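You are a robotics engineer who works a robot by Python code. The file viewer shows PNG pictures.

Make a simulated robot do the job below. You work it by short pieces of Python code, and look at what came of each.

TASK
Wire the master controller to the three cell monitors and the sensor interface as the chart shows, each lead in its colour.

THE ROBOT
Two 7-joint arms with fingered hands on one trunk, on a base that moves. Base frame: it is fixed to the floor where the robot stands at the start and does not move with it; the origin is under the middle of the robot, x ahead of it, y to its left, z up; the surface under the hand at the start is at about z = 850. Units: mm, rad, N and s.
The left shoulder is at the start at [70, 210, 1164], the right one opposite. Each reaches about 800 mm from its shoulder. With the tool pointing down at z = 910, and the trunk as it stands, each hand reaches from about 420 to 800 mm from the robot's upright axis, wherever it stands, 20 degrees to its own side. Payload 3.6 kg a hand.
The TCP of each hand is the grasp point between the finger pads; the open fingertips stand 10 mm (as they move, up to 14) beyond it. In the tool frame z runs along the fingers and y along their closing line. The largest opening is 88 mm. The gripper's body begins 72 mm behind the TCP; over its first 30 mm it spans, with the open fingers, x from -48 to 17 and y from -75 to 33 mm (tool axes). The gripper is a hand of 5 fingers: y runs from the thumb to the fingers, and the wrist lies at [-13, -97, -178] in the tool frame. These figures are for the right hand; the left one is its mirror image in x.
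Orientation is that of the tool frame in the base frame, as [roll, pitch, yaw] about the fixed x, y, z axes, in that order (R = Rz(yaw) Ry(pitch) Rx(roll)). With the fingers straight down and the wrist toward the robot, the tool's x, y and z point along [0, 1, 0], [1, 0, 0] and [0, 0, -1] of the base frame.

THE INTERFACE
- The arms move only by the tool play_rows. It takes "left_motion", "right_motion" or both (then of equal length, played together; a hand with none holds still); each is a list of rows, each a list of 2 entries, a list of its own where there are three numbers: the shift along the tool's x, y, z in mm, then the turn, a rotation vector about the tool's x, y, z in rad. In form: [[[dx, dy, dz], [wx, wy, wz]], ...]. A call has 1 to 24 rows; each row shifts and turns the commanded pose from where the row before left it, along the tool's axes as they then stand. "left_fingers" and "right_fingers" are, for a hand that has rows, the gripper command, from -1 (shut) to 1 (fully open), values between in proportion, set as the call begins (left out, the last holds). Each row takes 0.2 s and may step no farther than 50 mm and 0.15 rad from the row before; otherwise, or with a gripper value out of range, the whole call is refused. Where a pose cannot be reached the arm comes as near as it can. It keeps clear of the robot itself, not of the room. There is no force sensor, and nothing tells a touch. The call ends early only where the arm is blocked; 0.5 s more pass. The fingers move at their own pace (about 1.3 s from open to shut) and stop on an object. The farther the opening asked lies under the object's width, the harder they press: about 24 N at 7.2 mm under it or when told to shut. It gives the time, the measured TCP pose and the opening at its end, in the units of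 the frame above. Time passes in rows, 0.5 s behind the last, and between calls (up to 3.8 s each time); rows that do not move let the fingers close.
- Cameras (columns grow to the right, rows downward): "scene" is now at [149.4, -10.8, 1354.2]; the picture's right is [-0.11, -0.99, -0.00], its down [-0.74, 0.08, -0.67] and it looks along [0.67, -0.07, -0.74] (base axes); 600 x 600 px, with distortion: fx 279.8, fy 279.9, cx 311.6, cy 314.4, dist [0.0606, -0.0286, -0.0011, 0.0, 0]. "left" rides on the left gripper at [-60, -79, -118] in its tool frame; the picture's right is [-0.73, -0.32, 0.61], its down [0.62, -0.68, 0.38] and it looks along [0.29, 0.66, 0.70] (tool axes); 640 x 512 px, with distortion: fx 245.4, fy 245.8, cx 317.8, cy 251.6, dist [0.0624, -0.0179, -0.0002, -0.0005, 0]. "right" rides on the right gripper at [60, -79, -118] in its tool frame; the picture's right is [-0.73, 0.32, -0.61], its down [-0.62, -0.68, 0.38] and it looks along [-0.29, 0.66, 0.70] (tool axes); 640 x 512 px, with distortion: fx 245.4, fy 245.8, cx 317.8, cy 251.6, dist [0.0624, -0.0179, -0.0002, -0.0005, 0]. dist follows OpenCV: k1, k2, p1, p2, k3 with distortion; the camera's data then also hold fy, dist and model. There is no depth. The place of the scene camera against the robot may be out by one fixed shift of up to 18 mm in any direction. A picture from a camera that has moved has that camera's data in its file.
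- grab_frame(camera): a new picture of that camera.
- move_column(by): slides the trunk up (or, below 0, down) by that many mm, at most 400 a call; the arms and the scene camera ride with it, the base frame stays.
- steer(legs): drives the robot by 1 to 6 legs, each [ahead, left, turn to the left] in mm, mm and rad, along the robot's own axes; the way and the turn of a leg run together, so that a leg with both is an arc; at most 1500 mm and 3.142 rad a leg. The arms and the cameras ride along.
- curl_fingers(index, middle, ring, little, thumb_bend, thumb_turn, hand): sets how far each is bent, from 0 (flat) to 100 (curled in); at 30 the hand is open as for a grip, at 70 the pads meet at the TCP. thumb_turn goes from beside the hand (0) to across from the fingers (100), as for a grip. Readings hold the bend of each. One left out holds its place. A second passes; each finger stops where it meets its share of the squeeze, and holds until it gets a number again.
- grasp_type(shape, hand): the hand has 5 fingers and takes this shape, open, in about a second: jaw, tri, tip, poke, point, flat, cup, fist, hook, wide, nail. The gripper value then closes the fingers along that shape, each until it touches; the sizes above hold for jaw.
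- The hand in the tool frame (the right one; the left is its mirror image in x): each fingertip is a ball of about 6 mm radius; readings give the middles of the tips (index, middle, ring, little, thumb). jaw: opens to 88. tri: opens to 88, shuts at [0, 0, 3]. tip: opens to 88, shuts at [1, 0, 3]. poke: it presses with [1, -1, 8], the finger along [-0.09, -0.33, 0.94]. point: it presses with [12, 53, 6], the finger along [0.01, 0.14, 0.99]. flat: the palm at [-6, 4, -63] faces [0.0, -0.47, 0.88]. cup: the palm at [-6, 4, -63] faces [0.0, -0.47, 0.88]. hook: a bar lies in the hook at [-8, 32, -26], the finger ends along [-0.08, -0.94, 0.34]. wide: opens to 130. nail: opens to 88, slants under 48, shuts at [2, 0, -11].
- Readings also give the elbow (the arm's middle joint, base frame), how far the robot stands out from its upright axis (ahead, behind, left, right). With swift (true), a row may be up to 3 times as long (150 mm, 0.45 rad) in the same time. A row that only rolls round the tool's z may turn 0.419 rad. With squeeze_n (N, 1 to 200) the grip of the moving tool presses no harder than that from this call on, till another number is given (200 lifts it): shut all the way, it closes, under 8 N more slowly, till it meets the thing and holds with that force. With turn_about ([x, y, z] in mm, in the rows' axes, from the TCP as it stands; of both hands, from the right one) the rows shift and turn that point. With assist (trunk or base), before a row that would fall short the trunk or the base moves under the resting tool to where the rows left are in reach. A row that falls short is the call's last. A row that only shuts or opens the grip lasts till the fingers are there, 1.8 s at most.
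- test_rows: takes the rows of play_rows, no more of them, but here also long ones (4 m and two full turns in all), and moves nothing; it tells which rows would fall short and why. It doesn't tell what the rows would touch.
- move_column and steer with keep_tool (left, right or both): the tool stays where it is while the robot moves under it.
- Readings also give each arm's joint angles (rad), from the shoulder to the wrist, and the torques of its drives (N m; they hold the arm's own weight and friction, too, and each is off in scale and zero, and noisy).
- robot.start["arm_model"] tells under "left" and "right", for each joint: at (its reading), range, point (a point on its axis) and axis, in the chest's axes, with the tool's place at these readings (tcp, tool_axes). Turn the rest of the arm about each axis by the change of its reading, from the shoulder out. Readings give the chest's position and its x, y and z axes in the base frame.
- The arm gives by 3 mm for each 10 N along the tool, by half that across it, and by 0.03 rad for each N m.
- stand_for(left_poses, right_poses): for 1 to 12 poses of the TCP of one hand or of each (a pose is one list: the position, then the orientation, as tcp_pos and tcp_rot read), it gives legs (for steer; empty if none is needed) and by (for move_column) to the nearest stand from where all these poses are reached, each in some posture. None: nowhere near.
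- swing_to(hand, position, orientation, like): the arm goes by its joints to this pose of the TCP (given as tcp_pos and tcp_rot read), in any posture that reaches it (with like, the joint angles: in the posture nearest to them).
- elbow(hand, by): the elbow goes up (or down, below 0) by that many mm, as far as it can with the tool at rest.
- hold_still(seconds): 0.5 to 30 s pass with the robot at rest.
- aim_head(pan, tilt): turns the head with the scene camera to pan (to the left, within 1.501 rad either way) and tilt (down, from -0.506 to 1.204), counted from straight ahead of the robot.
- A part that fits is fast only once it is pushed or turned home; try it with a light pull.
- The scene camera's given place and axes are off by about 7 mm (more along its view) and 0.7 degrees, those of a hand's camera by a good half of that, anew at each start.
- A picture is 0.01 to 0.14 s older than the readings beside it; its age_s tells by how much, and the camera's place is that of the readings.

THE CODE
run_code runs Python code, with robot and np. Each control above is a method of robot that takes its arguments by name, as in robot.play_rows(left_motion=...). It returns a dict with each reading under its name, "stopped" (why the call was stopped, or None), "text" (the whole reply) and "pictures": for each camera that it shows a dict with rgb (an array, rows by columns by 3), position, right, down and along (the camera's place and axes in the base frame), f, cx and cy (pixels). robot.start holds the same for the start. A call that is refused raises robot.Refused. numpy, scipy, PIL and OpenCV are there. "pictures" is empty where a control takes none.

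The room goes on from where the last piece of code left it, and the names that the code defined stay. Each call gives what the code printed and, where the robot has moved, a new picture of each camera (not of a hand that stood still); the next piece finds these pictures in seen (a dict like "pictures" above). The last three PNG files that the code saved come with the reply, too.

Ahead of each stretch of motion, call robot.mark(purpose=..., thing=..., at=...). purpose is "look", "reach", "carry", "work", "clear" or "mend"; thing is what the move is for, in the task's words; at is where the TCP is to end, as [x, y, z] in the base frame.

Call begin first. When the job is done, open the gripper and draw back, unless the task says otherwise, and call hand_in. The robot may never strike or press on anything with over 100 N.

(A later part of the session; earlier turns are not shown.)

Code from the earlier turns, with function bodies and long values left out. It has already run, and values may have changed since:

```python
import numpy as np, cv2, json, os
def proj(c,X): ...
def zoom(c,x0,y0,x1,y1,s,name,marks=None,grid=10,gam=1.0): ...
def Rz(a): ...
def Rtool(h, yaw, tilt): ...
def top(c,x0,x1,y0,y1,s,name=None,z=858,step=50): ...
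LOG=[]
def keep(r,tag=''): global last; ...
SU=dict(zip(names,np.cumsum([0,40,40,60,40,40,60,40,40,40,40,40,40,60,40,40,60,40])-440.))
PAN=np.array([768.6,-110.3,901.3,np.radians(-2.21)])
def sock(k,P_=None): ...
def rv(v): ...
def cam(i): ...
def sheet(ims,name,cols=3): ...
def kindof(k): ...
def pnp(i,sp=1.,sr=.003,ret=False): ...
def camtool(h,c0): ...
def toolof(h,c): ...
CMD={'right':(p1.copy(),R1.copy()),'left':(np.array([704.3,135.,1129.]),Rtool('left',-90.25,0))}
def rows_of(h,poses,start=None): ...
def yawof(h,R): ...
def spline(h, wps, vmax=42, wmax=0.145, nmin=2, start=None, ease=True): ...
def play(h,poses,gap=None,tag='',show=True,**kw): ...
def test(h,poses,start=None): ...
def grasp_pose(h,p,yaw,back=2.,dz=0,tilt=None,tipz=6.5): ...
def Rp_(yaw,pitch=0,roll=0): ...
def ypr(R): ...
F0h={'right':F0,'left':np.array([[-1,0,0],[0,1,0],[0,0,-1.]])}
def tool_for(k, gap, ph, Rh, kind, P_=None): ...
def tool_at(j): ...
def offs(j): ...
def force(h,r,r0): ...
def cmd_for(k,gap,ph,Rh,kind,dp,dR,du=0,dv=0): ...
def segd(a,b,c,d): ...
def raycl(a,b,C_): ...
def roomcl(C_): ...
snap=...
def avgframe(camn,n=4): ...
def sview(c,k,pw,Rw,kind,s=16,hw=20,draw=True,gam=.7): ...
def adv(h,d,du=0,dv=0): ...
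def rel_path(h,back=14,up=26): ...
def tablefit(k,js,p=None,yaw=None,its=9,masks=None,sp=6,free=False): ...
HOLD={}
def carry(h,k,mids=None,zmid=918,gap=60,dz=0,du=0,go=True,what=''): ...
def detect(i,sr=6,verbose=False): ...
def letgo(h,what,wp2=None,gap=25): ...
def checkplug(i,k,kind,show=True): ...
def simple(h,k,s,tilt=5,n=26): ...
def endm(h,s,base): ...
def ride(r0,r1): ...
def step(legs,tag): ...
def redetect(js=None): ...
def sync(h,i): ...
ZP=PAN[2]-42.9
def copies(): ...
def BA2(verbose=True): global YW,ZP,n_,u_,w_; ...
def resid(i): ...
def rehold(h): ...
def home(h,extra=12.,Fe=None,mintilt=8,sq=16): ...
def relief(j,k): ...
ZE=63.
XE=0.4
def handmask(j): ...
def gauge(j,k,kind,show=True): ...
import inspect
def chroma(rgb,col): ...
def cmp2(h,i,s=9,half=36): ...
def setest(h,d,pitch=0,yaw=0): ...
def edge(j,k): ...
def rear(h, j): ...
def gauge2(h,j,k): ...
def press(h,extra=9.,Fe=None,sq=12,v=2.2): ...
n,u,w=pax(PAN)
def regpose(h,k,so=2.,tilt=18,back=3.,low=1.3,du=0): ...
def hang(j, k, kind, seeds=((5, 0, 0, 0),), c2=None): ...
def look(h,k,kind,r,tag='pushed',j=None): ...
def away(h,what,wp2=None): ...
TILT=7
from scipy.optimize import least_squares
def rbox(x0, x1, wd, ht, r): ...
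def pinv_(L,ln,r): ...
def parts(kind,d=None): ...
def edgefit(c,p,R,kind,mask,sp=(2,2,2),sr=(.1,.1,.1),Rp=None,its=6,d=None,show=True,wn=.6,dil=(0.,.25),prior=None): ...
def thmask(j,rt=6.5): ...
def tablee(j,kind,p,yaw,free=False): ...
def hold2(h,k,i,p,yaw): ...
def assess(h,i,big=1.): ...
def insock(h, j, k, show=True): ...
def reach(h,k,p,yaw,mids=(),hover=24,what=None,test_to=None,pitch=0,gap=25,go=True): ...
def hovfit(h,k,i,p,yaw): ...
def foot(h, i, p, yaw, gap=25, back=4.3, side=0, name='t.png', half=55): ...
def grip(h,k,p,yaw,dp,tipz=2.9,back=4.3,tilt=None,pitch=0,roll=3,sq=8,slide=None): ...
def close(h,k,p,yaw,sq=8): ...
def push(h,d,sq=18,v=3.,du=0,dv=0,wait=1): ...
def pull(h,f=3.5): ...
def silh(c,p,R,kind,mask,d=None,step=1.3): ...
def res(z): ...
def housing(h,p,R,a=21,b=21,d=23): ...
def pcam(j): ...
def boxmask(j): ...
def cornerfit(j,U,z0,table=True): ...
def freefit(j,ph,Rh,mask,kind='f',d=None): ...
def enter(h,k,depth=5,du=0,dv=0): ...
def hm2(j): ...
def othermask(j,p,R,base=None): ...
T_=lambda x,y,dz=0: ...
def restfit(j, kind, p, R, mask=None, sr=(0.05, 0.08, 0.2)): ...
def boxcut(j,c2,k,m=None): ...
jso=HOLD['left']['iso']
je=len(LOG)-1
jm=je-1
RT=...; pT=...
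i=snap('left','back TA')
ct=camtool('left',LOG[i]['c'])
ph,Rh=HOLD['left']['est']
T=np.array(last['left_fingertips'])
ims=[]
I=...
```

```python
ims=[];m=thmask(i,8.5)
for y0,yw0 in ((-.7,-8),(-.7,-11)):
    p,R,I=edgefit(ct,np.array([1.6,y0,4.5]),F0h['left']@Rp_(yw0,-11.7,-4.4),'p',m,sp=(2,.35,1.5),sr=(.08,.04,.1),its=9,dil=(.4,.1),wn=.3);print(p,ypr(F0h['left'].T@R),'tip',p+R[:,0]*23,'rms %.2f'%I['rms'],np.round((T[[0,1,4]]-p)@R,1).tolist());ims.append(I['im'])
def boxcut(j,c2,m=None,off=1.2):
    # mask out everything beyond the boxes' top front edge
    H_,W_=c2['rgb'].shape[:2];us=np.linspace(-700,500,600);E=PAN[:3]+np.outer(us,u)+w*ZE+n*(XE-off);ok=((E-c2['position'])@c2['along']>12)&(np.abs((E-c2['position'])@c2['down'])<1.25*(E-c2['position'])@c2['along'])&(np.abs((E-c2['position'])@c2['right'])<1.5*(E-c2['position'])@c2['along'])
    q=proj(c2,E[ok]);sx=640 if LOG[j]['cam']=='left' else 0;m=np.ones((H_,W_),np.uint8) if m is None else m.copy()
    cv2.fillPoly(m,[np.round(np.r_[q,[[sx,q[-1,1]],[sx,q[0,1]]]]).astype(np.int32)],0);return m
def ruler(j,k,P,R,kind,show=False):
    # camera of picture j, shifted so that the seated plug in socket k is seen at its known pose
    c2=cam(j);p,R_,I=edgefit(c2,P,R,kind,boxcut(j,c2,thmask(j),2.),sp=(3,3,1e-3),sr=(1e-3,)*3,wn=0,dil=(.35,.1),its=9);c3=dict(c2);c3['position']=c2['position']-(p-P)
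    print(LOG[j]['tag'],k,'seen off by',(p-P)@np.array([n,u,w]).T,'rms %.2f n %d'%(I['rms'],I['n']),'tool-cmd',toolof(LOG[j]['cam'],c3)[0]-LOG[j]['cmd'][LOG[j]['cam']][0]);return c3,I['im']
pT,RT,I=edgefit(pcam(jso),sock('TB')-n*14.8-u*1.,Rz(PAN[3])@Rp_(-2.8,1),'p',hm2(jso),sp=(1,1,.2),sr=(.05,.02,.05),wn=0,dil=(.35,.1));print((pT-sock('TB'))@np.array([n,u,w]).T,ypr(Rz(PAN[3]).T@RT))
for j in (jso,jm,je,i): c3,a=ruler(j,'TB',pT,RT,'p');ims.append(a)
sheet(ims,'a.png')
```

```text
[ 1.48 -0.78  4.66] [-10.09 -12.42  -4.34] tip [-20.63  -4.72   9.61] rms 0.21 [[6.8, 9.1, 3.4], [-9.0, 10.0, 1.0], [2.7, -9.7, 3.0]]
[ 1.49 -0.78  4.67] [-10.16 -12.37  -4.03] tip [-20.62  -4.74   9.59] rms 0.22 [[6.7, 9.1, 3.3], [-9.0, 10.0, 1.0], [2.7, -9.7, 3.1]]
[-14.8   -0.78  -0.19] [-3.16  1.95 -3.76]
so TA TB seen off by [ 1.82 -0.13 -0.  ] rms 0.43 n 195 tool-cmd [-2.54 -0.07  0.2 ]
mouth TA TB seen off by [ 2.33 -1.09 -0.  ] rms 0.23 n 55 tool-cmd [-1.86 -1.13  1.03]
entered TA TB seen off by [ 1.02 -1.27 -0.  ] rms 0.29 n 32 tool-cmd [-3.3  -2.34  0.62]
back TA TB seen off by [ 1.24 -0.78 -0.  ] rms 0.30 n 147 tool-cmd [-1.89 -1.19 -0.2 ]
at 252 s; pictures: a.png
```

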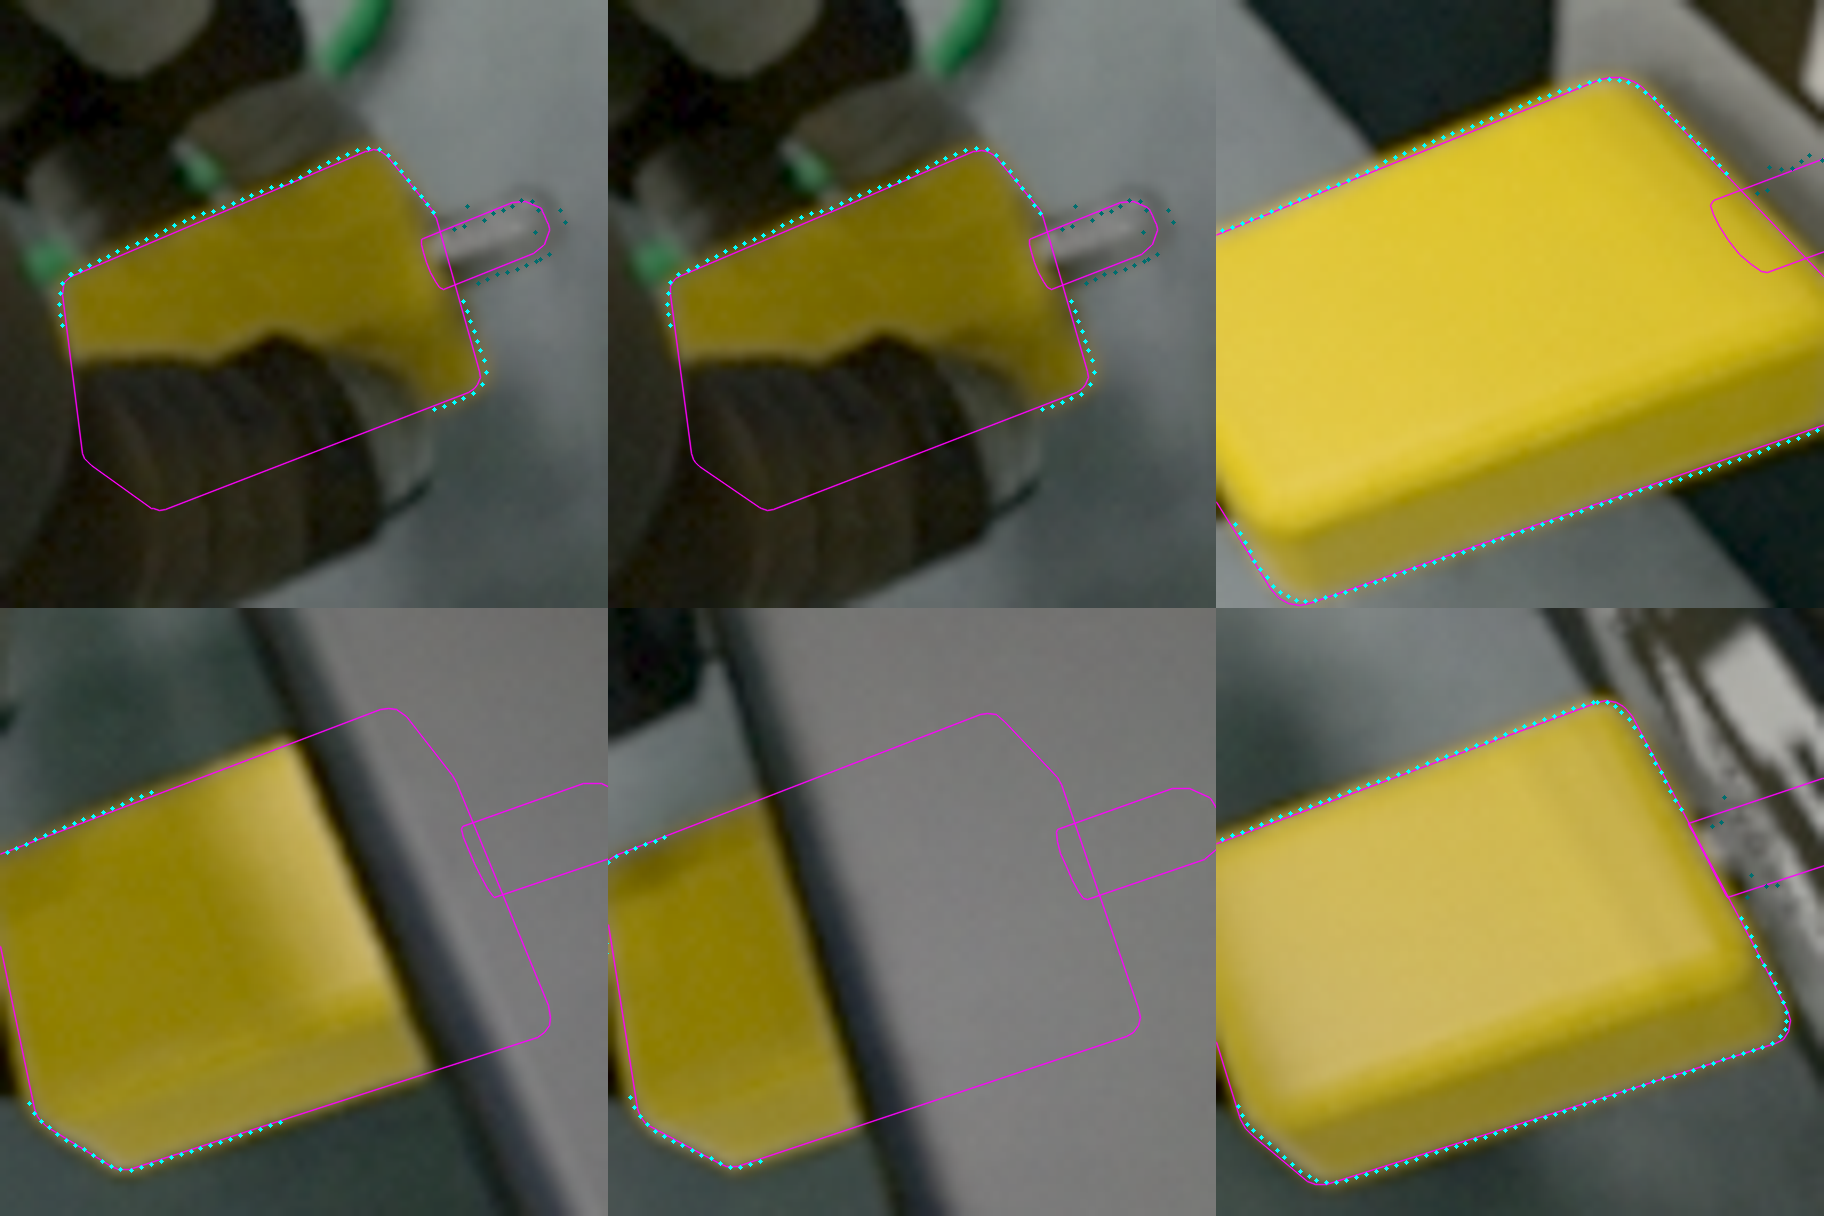

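```python
H=HOLD['left'];H['est']=(np.array([1.5,-.8,4.65]),F0h['left']@Rp_(-10.1,-12.4,-4.2));H['dp']=np.array([-2.,-1.5,.6]);H['dR']=rv(np.radians([.18,.03,-.75]))
A=lambda g,du=0,dv=0:cmd_for('TA',g,*H['est'],'p',H['dp'],H['dR'],du,dv)
ps=spline('left',[A(12),A(2.5)],vmax=6,wmax=.05,nmin=3);rr=test('left',ps+[A(-8)])
if 'every row is in reach' in rr['text']:
    H['r0']=play('left',ps,tag='mouth TA')
    j=snap('left','mouth TA',lm=False,free=False);c3,a=ruler(j,'TB',pT,RT,'p');pt,Rt=toolof('left',c3)
    p,R,I=edgefit(camtool('left',LOG[j]['c']),*H['est'],'p',boxcut(j,c3,thmask(j,8.5)),sp=(1,.3,.5),sr=(.02,.02,.03),dil=(.4,.1),wn=.3);print(p,ypr(F0h['left'].T@R))
    print('tip n,u,w',(pt+Rt@(p+R[:,0]*23)-sock('TA'))@np.array([n,u,w]).T,'ypr',ypr(Rz(PAN[3]).T@Rt@R));sheet([a,I['im']],'a.png')
```

```text
every row is in reach
left fingertips at the last pose, as now bent (base frame): [[766.0, 19.0, 904.0], [751.0, 20.0, 901.0], [726.0, 0.0, 953.0], [717.0, -1.0, 955.0], [761.0, -2.0, 902.0]]
t 257.2 stop None | read-cmd [-0.01 -2.26  0.66] [ 0.02  0.04 -0.57] gap 9.7 
  q [1.408, 0.154, -2.264, 1.007, 1.304, -1.401, 2.834] tau [15.52, -0.18, 2.43, -1.57, -0.28, -0.26, 0.09] 
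  tips [[-8.7, 7.9, 2.9], [7.0, 10.2, 3.1], [-0.3, -11.9, 2.9]] chest [162.5, -182.2, 1319.6]
mouth TA TB seen off by [ 2.67 -1.03 -0.  ] rms 0.34 n 18 tool-cmd [-2.92 -2.7   0.02]
[ 1.81 -1.59  6.27] [ -9.64 -12.01  -4.27]
tip n,u,w [-3.18  1.73 -2.07] ypr [ 0.57  0.44 -0.34]
at 257 s; pictures: scene, left, a.png
```

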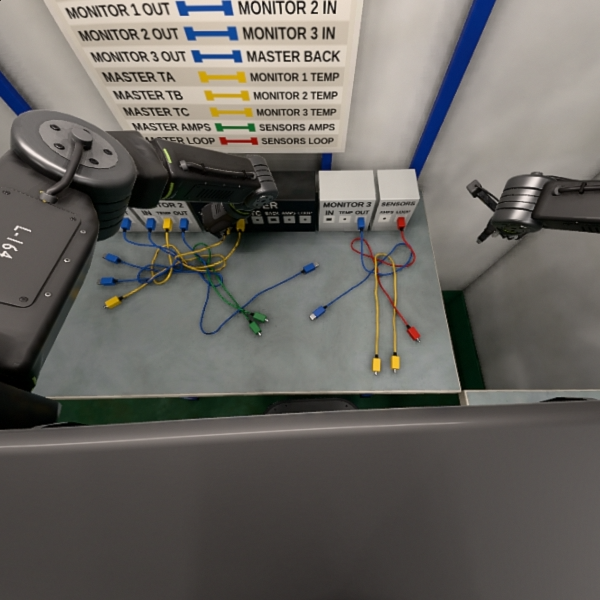

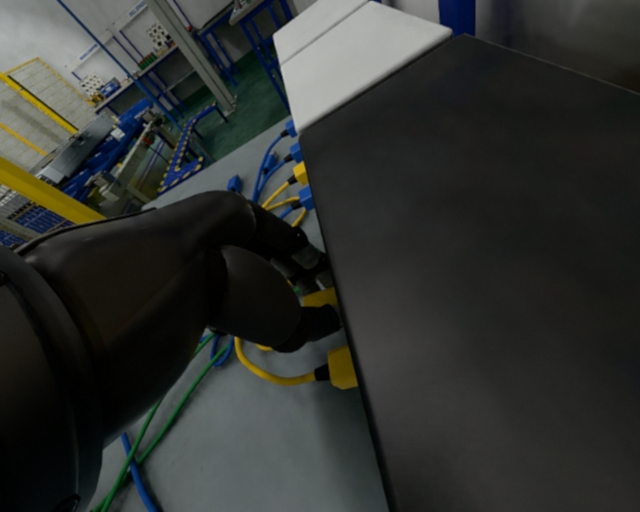

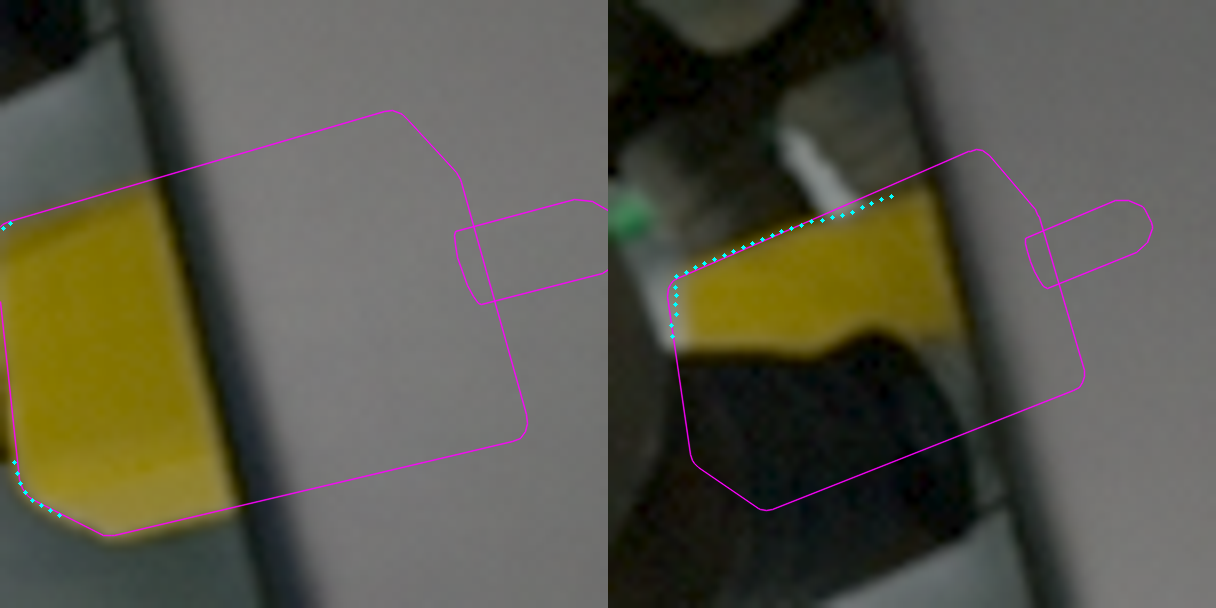

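```python
cp,cR=CMD['left'];Rf=Rtool('left',-87,9)@rv([-np.radians(2),0,0]);pf=np.array([650,-55,ZP]);g=(pf-Rf@np.array([1.8,-1.5,5.3])-[0,-1,1.3],Rf)
wp=[(cp-n*22+w*10,cR),(np.array([672,-15,915.]),Rtool('left',-42,10)),(g[0]+[0,0,14],Rf),g]
ps=spline('left',wp,vmax=20,wmax=.14);rr=test('left',ps[:24]);print(len(ps))
robot.mark(purpose='mend',thing='yellow plug for MASTER TA',at=[round(float(v)) for v in g[0]])
r=play('left',ps,tag='set y2');j0=snap('left','set y2',free=False)
r=play('left',[CMD['left']],gap=25,tag='open y2')
j=snap('left','open y2',free=False)
sheet([zoom(LOG[k]['c'],270,230,400,360,6,None,grid=0,gam=.6) for k in (j0,j)],'a.png')
```

```text
every row is in reach
left fingertips at the last pose, as now bent (base frame): [[657.0, -64.0, 860.0], [660.0, -49.0, 858.0], [642.0, -26.0, 912.0], [641.0, -16.0, 915.0], [637.0, -58.0, 858.0]]
16
t 265.2 stop None | read-cmd [-1.26  0.17  7.89] [-0.08 -0.55 -0.61] gap 8.1 
  q [1.276, 0.651, -2.152, 1.777, 0.175, -0.876, 2.068] tau [2.35, 1.1, -2.39, 1.14, 1.24, 0.68, -0.17] 
  tips [[-7.3, 5.2, 2.0], [7.2, 8.2, 3.1], [-0.3, -11.9, 2.9]] chest [158.4, -181.6, 1316.0]
t 267.4 stop None | read-cmd [-2.26  0.17 -0.41] [ 0.12 -0.03 -0.46] gap 25.2 
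  q [1.264, 0.642, -2.155, 1.763, 0.171, -0.874, 2.075] tau [11.22, 1.15, 3.47, 1.66, -0.34, -0.2, 0.11] 
  tips [[-6.0, 17.8, 3.8], [7.8, 18.3, 2.7], [0.0, -19.5, 2.2]] chest [161.1, -181.9, 1317.2]
at 267 s; pictures: scene, left, a.png
```

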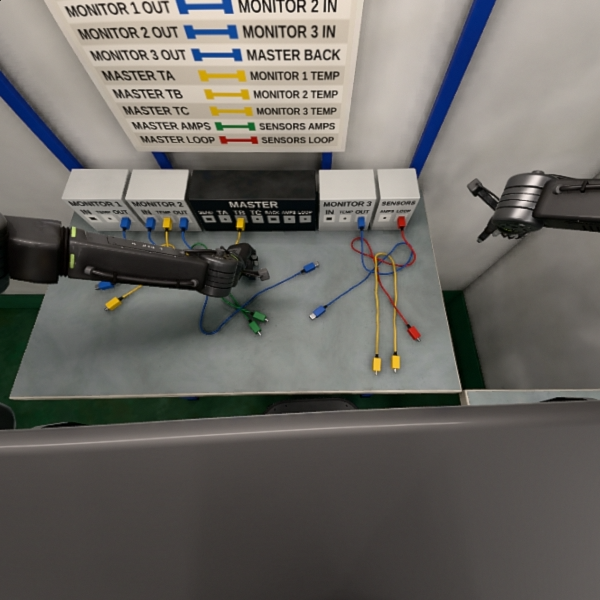

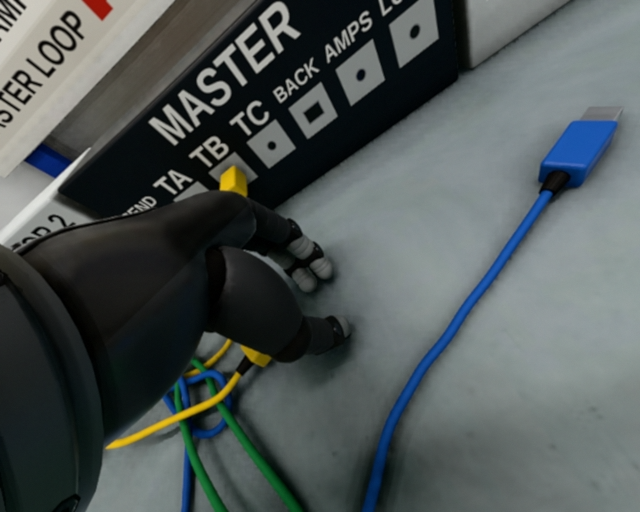

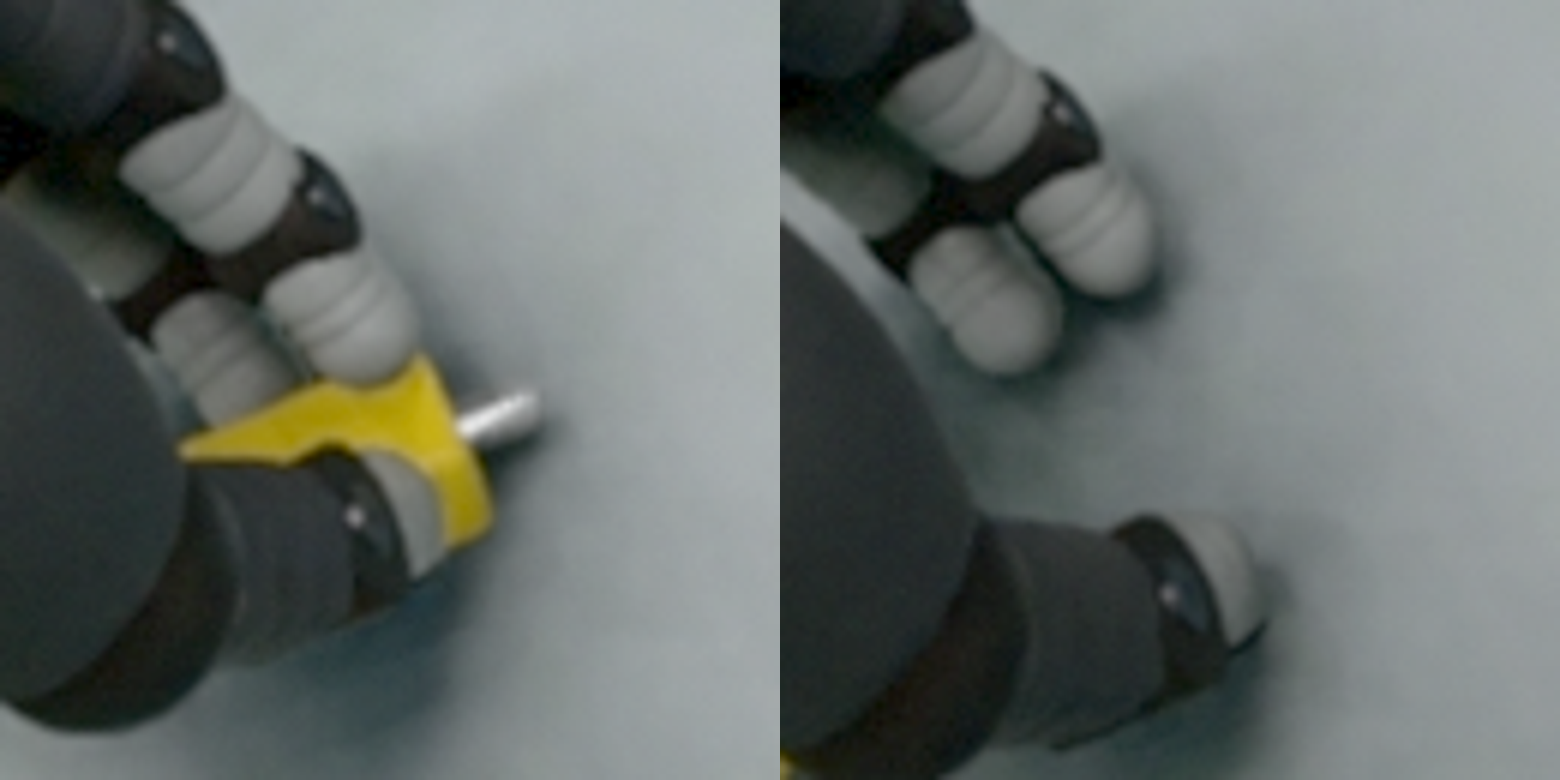

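```python
print(force('left',LOG[j0]['r'],last))
top(pcam(j),540,720,-100,120,5,'t.png',z=858,step=20);s=snap('scene','y2 down');top(pcam(s),480,780,-150,380,2.8,'a.png')
```

```text
[ -0.25  -2.69 -21.23]
at 267 s; pictures: t.png, a.png
```

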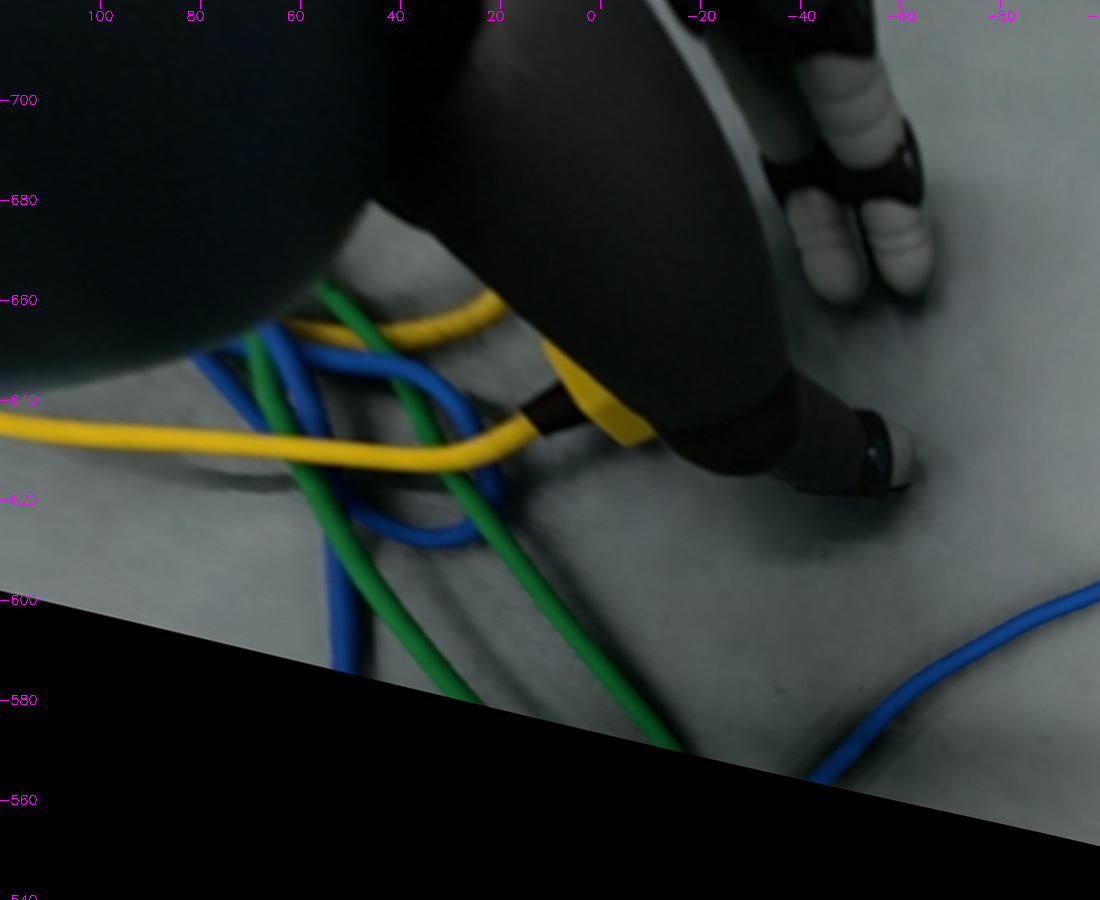

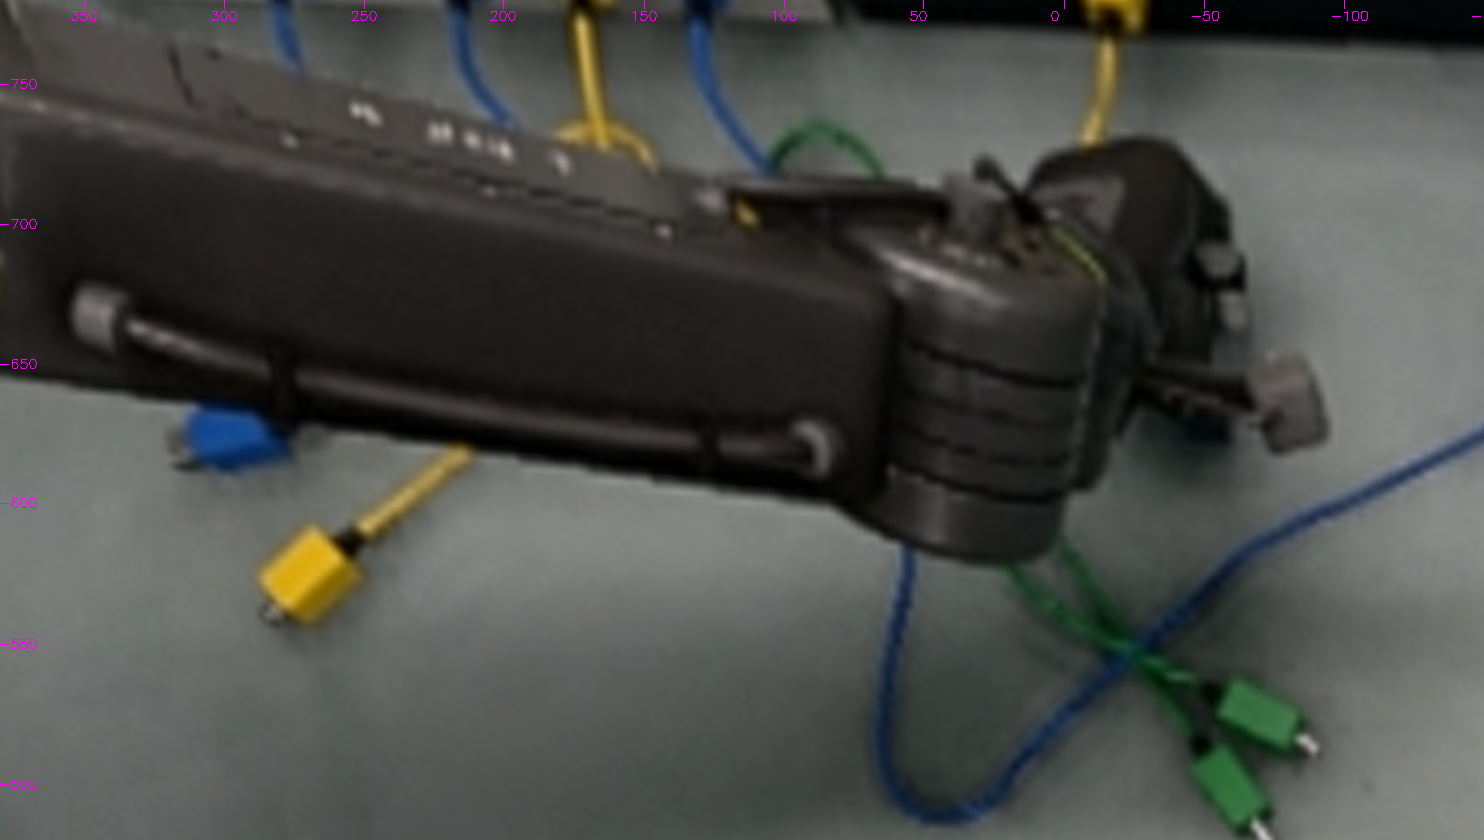

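```python
hv=grasp_pose('left',np.r_[643,-11,ZP+4],-68,back=5,tipz=3.2,dz=24,tilt=3)
robot.mark(purpose='mend',thing='yellow plug for MASTER TA',at=[643,-11,864])
r=play('left',spline('left',[(CMD['left'][0]+[0,4,22],CMD['left'][1]),hv],vmax=18,wmax=.1),tag='hover y2')
i=snap('left','hover y2');zoom(LOG[i]['c'],270,230,410,380,7,'a.png',gam=.6)
```

```text
t 269.2 stop None | read-cmd [-2.46  0.91 -0.84] [-0.11  0.18 -0.51] gap 25.4 
  q [1.318, 0.693, -2.124, 1.874, 0.393, -1.178, 2.129] tau [11.96, 1.84, 3.59, 1.99, -0.25, -0.32, 0.03] 
  tips [[-6.0, 17.8, 3.8], [7.8, 18.3, 2.7], [0.0, -19.5, 2.2]] chest [161.1, -181.8, 1317.7]
at 269 s; pictures: scene, left, a.png
```

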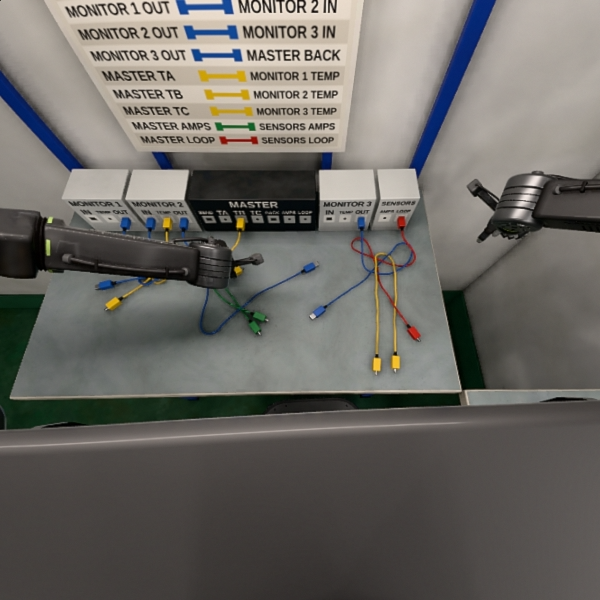

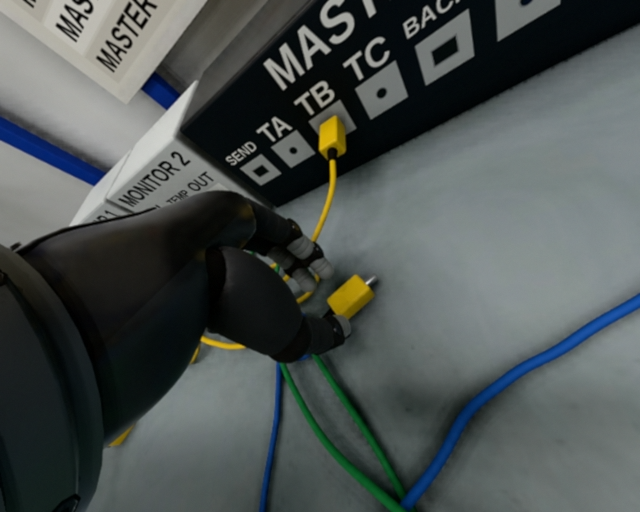

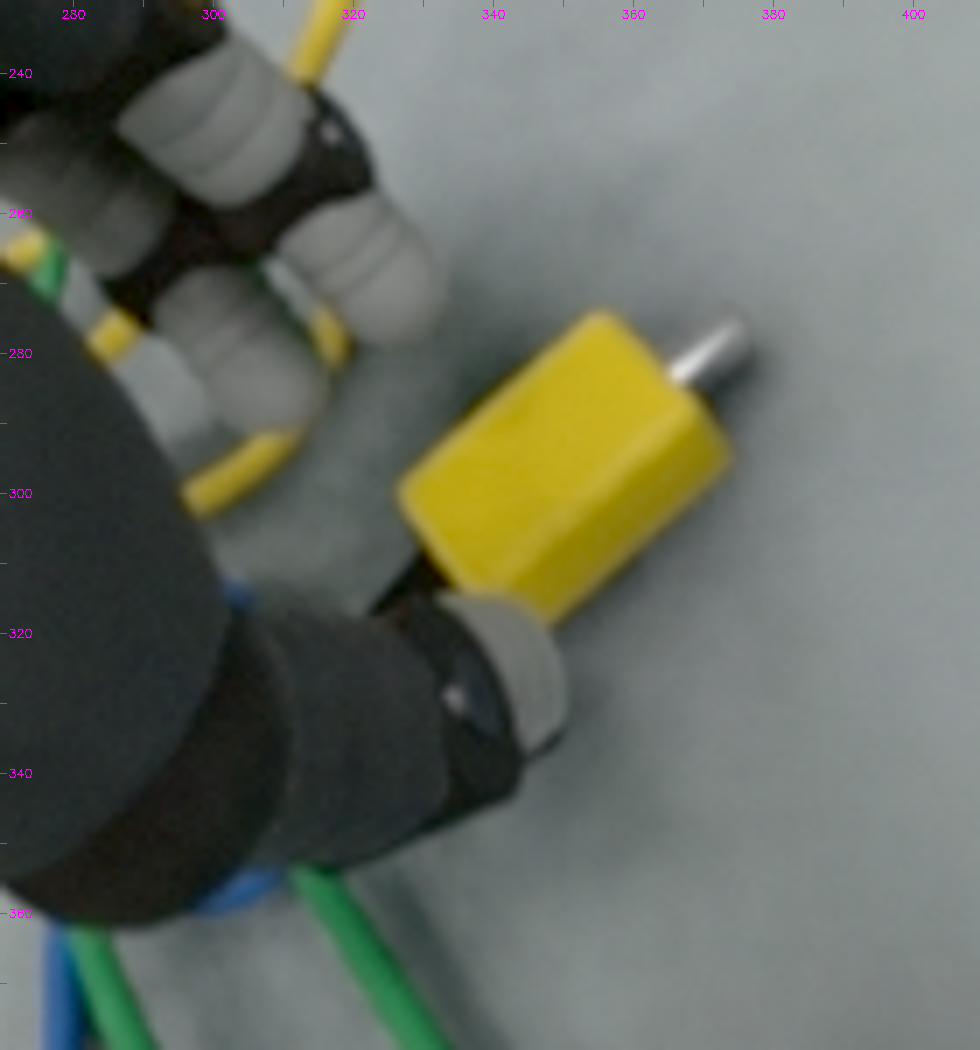

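```python
s=snap('scene','y2 hover')
def multiedge(js,kind,p,R,masks,sp=(4,4,4),sr=(.3,.3,.3),its=8,table=True,wv=None):
    p0,R0=np.array(p,float),R;z=np.zeros(6);pr=np.r_[sp,sr];cs=[pcam(j) for j in js];wv=wv or [1]*len(js)
    for it in range(its):
        p,R=p0+z[:3],R0@rv(z[3:]);obs=[]
        for c,m,wj in zip(cs,masks,wv):
            _,_,I=edgefit(c,p,R,kind,m,sp=(1e-3,)*3,sr=(1e-3,)*3,dil=(.33,1e-3),its=1 if it<4 else 3,show=False,wn=.3);obs.append((c,wj)+I['obs'])
        def f(z):
            p,R=p0+z[:3],R0@rv(z[3:]);r_=[wj*wt*(((proj(c,V@R.T+p)-T)*nn).sum(1)+.33*(a==0)) for c,wj,a,V,T,nn,wt in obs]
            return np.concatenate(r_+[z/pr]+([[(min((V_@R.T+p)[:,2].min() for V_ in parts(kind))-850.75)/.4]] if table else []))
        o=least_squares(f,z,loss='soft_l1',f_scale=.7,x_scale=[1,1,1,.05,.05,.05]);z=o.x
    p,R=p0+z[:3],R0@rv(z[3:]);sd=np.sqrt(np.diag(np.linalg.inv(o.jac.T@o.jac)));print(p,ypr(R),'cost %.1f'%o.cost,'sd',sd*[1,1,1,57,57,57])
    return p,R,[edgefit(c,p,R,kind,m,sp=(1e-3,)*3,sr=(1e-3,)*3,dil=(.33,1e-3),its=3)[2]['im'] for c,m in zip(cs,masks)]
src=inspect.getsource(edgefit).replace("n=len(a),im=im)","n=len(a),im=im,obs=(a,V,T,nn,wt))");exec(src)
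c=pcam(i);U=np.array([[603,310],[395,492],[735,457],[742,335]])/7-.5+[270,230]
def res(z):
    R=Rp_(*z[3:]);X=np.array([[13.5,7.5,5.6],[-13.5,7.5,5.6],[13.5,-7.5,-5.6],[22.5,0,0]])@R.T+z[:3];return np.r_[(proj(c,X)-U).ravel(),(min((V_@R.T+z[:3])[:,2].min() for V_ in parts('p'))-850.75)*2,z[5]/8]
o=least_squares(res,[643,-11,860,-60,-15,0]);print(o.x,o.cost)
ms=np.ones((600,600),np.uint8);q=proj(pcam(s),o.x[:3])[0];ms[:,:int(q[0])-2]=0;ms[:int(q[1])-3]=0
p,R,ims=multiedge((i,j,s),'p',o.x[:3],Rp_(*o.x[3:]),(thmask(i),(handmask(j)>0).astype(np.uint8)*thmask(j),ms));sheet(ims,'a.png')
```

```text
[646.01 -10.36 858.83 -57.92  -9.33   0.88] 1.1222686283803716
[646.6  -10.05 858.06] [-57.9   -6.65  -0.51] cost 9.1 sd [0.19 0.29 0.44 3.87 1.9  1.32]
at 269 s; pictures: a.png
```

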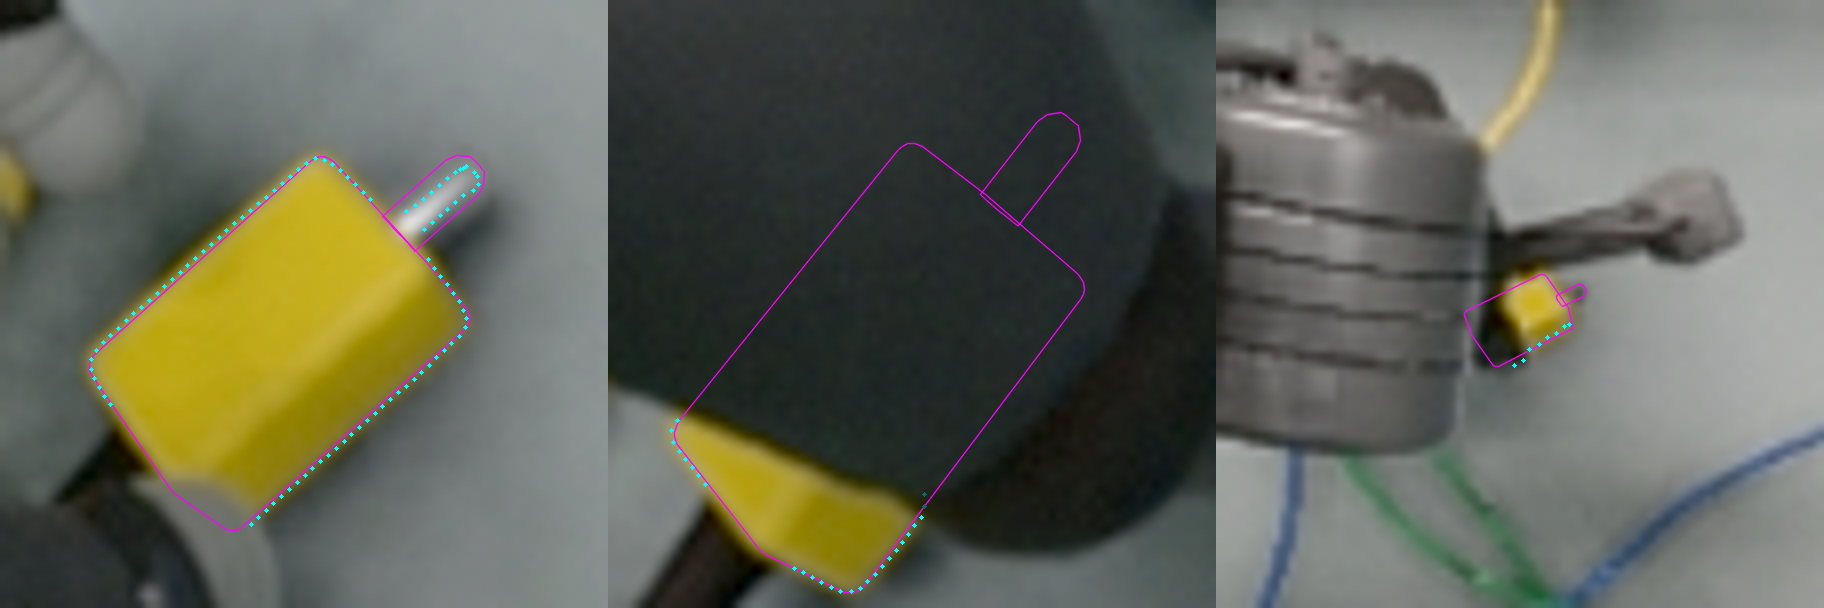

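```python
P2=np.array([646.4,-10.1,858.4]);R2=Rp_(-58,-8);dp=offs(i)[0];print(dp)
R=Rtool('left',-56,2.5)@rv([-np.radians(2),0,0]);g=(P2-4.2*R2[:,0]-[0,0,1.0]-R@np.array([0,-.8,2.6])-dp-[0,0,.8],R);ra=last
r=play('left',spline('left',[g],vmax=12,nmin=3),tag='down y2',show=False);print(force('left',r,ra))
j1=snap('left','down y2',free=False)
r=play('left',[CMD['left']],gap=0,squeeze_n=8,tag='close y2')
j2=snap('left','closed y2',free=False)
p,R,ims=multiedge((i,j,j1),'p',P2,R2,(thmask(i),(handmask(j)>0).astype(np.uint8)*thmask(j),thmask(j1)))
p2,R2_,ims2=multiedge((j2,),'p',p,R,(thmask(j2),),sp=(2,2,.5),sr=(.03,.03,.08))
pt,Rt=tool_at(j2);ph,Rh=Rt.T@(p2-pt),Rt.T@R2_;T=np.array(last['left_fingertips']);print('in hand',ph,ypr(F0h['left'].T@Rh),np.round((T[[0,1,4]]-ph)@Rh,1).tolist())
sheet([ims[2],ims2[0]],'a.png')
```

```text
[-2.52  0.07  0.04]
[ 1.19  0.54 -2.73]
t 271.8 stop None | read-cmd [-1.14 -0.44  1.03] [ 0.08  0.15 -0.82] gap 11.0 
  q [1.22, 0.586, -2.084, 1.73, 0.419, -1.295, 2.279] tau [10.93, 1.12, 2.98, 1.01, -0.29, -0.18, 0.09] 
  tips [[-6.7, 9.6, 4.1], [6.3, 10.3, 3.2], [0.3, -13.8, 2.6]] chest [160.5, -181.8, 1319.2]
[646.41  -9.97 858.29] [-58.02  -6.96  -0.81] cost 26.5 sd [0.15 0.22 0.35 3.2  1.25 0.88]
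[645.9  -10.12 858.25] [-60.41  -6.6   -1.41] cost 8.4 sd [0.16 0.26 0.32 1.64 1.22 1.01]
in hand [-3.54 -2.32  2.5 ] [-3.99 -8.76 -3.55] [[2.5, 12.2, -0.5], [-10.5, 12.0, -1.6], [-3.0, -11.7, -1.3]]
at 272 s; pictures: scene, left, a.png
```

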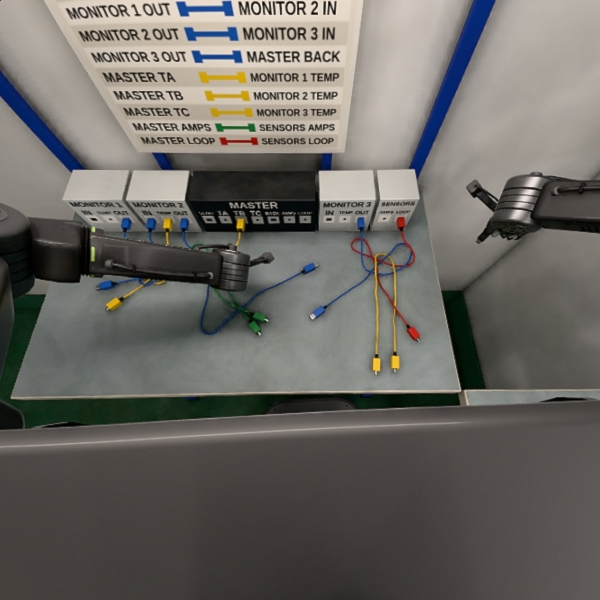

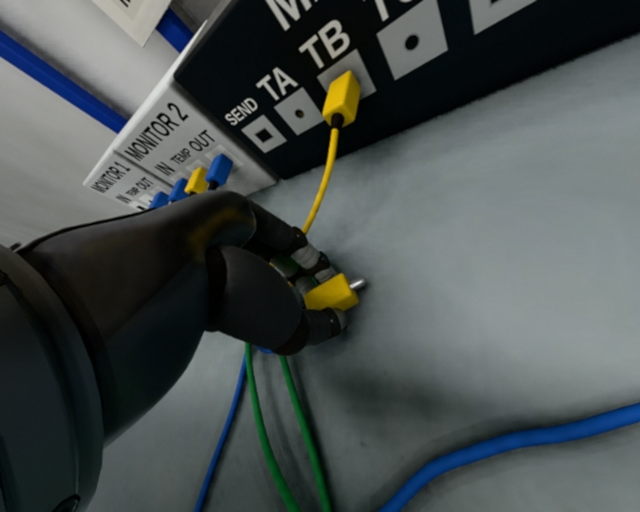

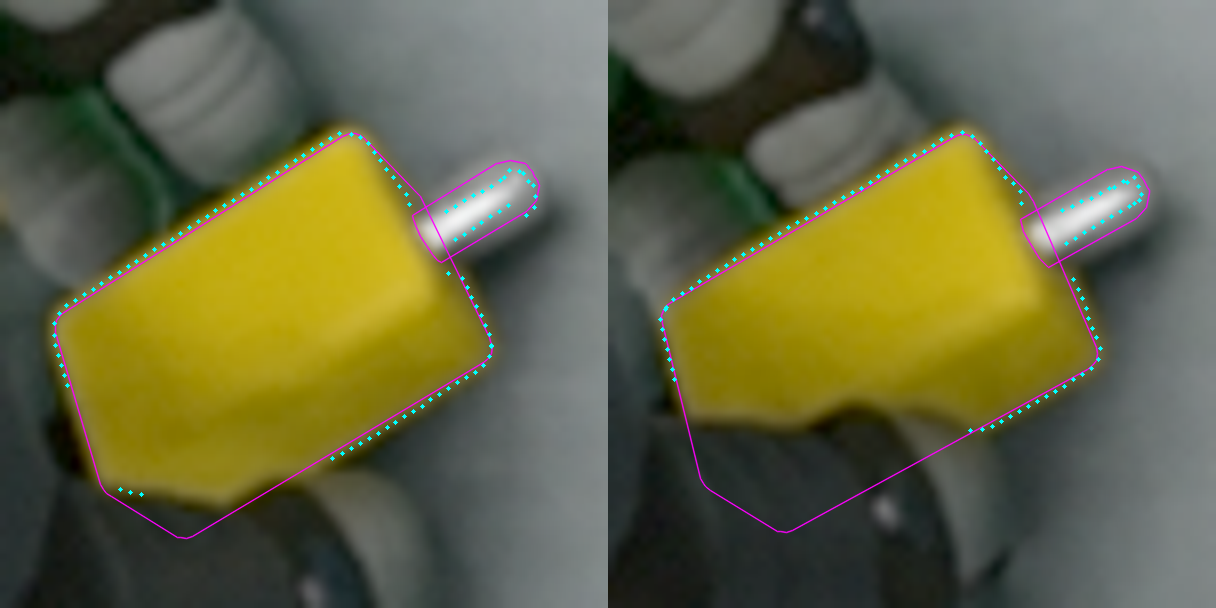

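```python
def carry(h,k,mids=(),gap=50,run=26,go=True,what='',vmax=32):
    ph,Rh=HOLD[h]['table'];kind=kindof(HOLD[h]['k']);cp,cR=CMD[h];y0=yawof(h,cR)
    so=tool_for(k,gap,ph,Rh,kind);pre=(so[0]-n*run,so[1]);y1=yawof(h,so[1]);a=cp+[0,0,26]
    wp=[(a,Rtool(h,y0+(y1-y0)*.04,TILT))]+[(np.array(m[:3],float),Rtool(h,y0+(y1-y0)*m[3],TILT)) for m in mids]+[pre]
    ps=spline(h,wp,vmax=vmax,wmax=.148)+[(pre[0]+n*run*t,so[1]) for t in(.45,.85,1)];print('rows',len(ps))
    fin=tool_for(k,-20,ph,Rh,kind)
    rr=robot.test_rows(**{h+'_motion':rows_of(h,(ps[1::2]+[ps[-1]])[-22:]+[tool_for(k,15,ph,Rh,kind),fin])});ok='every row is in reach' in rr['text']
    if not ok: print(rr['text'])
    if not ok or not go: return None
    robot.mark(purpose='carry',thing=what,at=[round(float(v)) for v in sock(k)-n*15])
    play(h,ps,tag='so '+k);i=snap(h,'so '+k);return i
HOLD['left']=dict(k='y2',i=j2,table=(ph,Rh),free=(ph,Rh))
i=carry('left','TA',mids=[(653,5,902,.55)],gap=48,run=22,what='yellow lead to MASTER TA')
if i is not None: a=assess('left',i)
```

```text
rows 12
t 274.9 stop None | read-cmd [-0.57 -1.38  0.92] [ 0.1  -0.14 -0.72] gap 10.4 
  q [1.515, 0.222, -2.375, 1.337, 1.306, -1.379, 2.929] tau [14.24, 0.47, 2.3, -1.07, -0.24, -0.43, 0.07] 
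  tips [[-8.7, 9.2, 4.0], [6.3, 10.3, 3.2], [0.2, -13.7, 2.2]] chest [163.0, -181.3, 1317.7]
in hand [-3.46 -2.35  2.59] [-5.73 -9.75 -4.21] tip change [ 0.2  -0.71  0.49] rms 0.49 dil 0.37 tips [[4.2, 12.0, 0.2], [-10.7, 11.8, -1.6], [-2.5, -11.6, -0.9]] 
 arm offset [-2.52 -1.55  0.3 ] [ 0.09 -0.07 -0.79] (np.float64(0.17), 9)
at 275 s; pictures: scene, left, a.png
```

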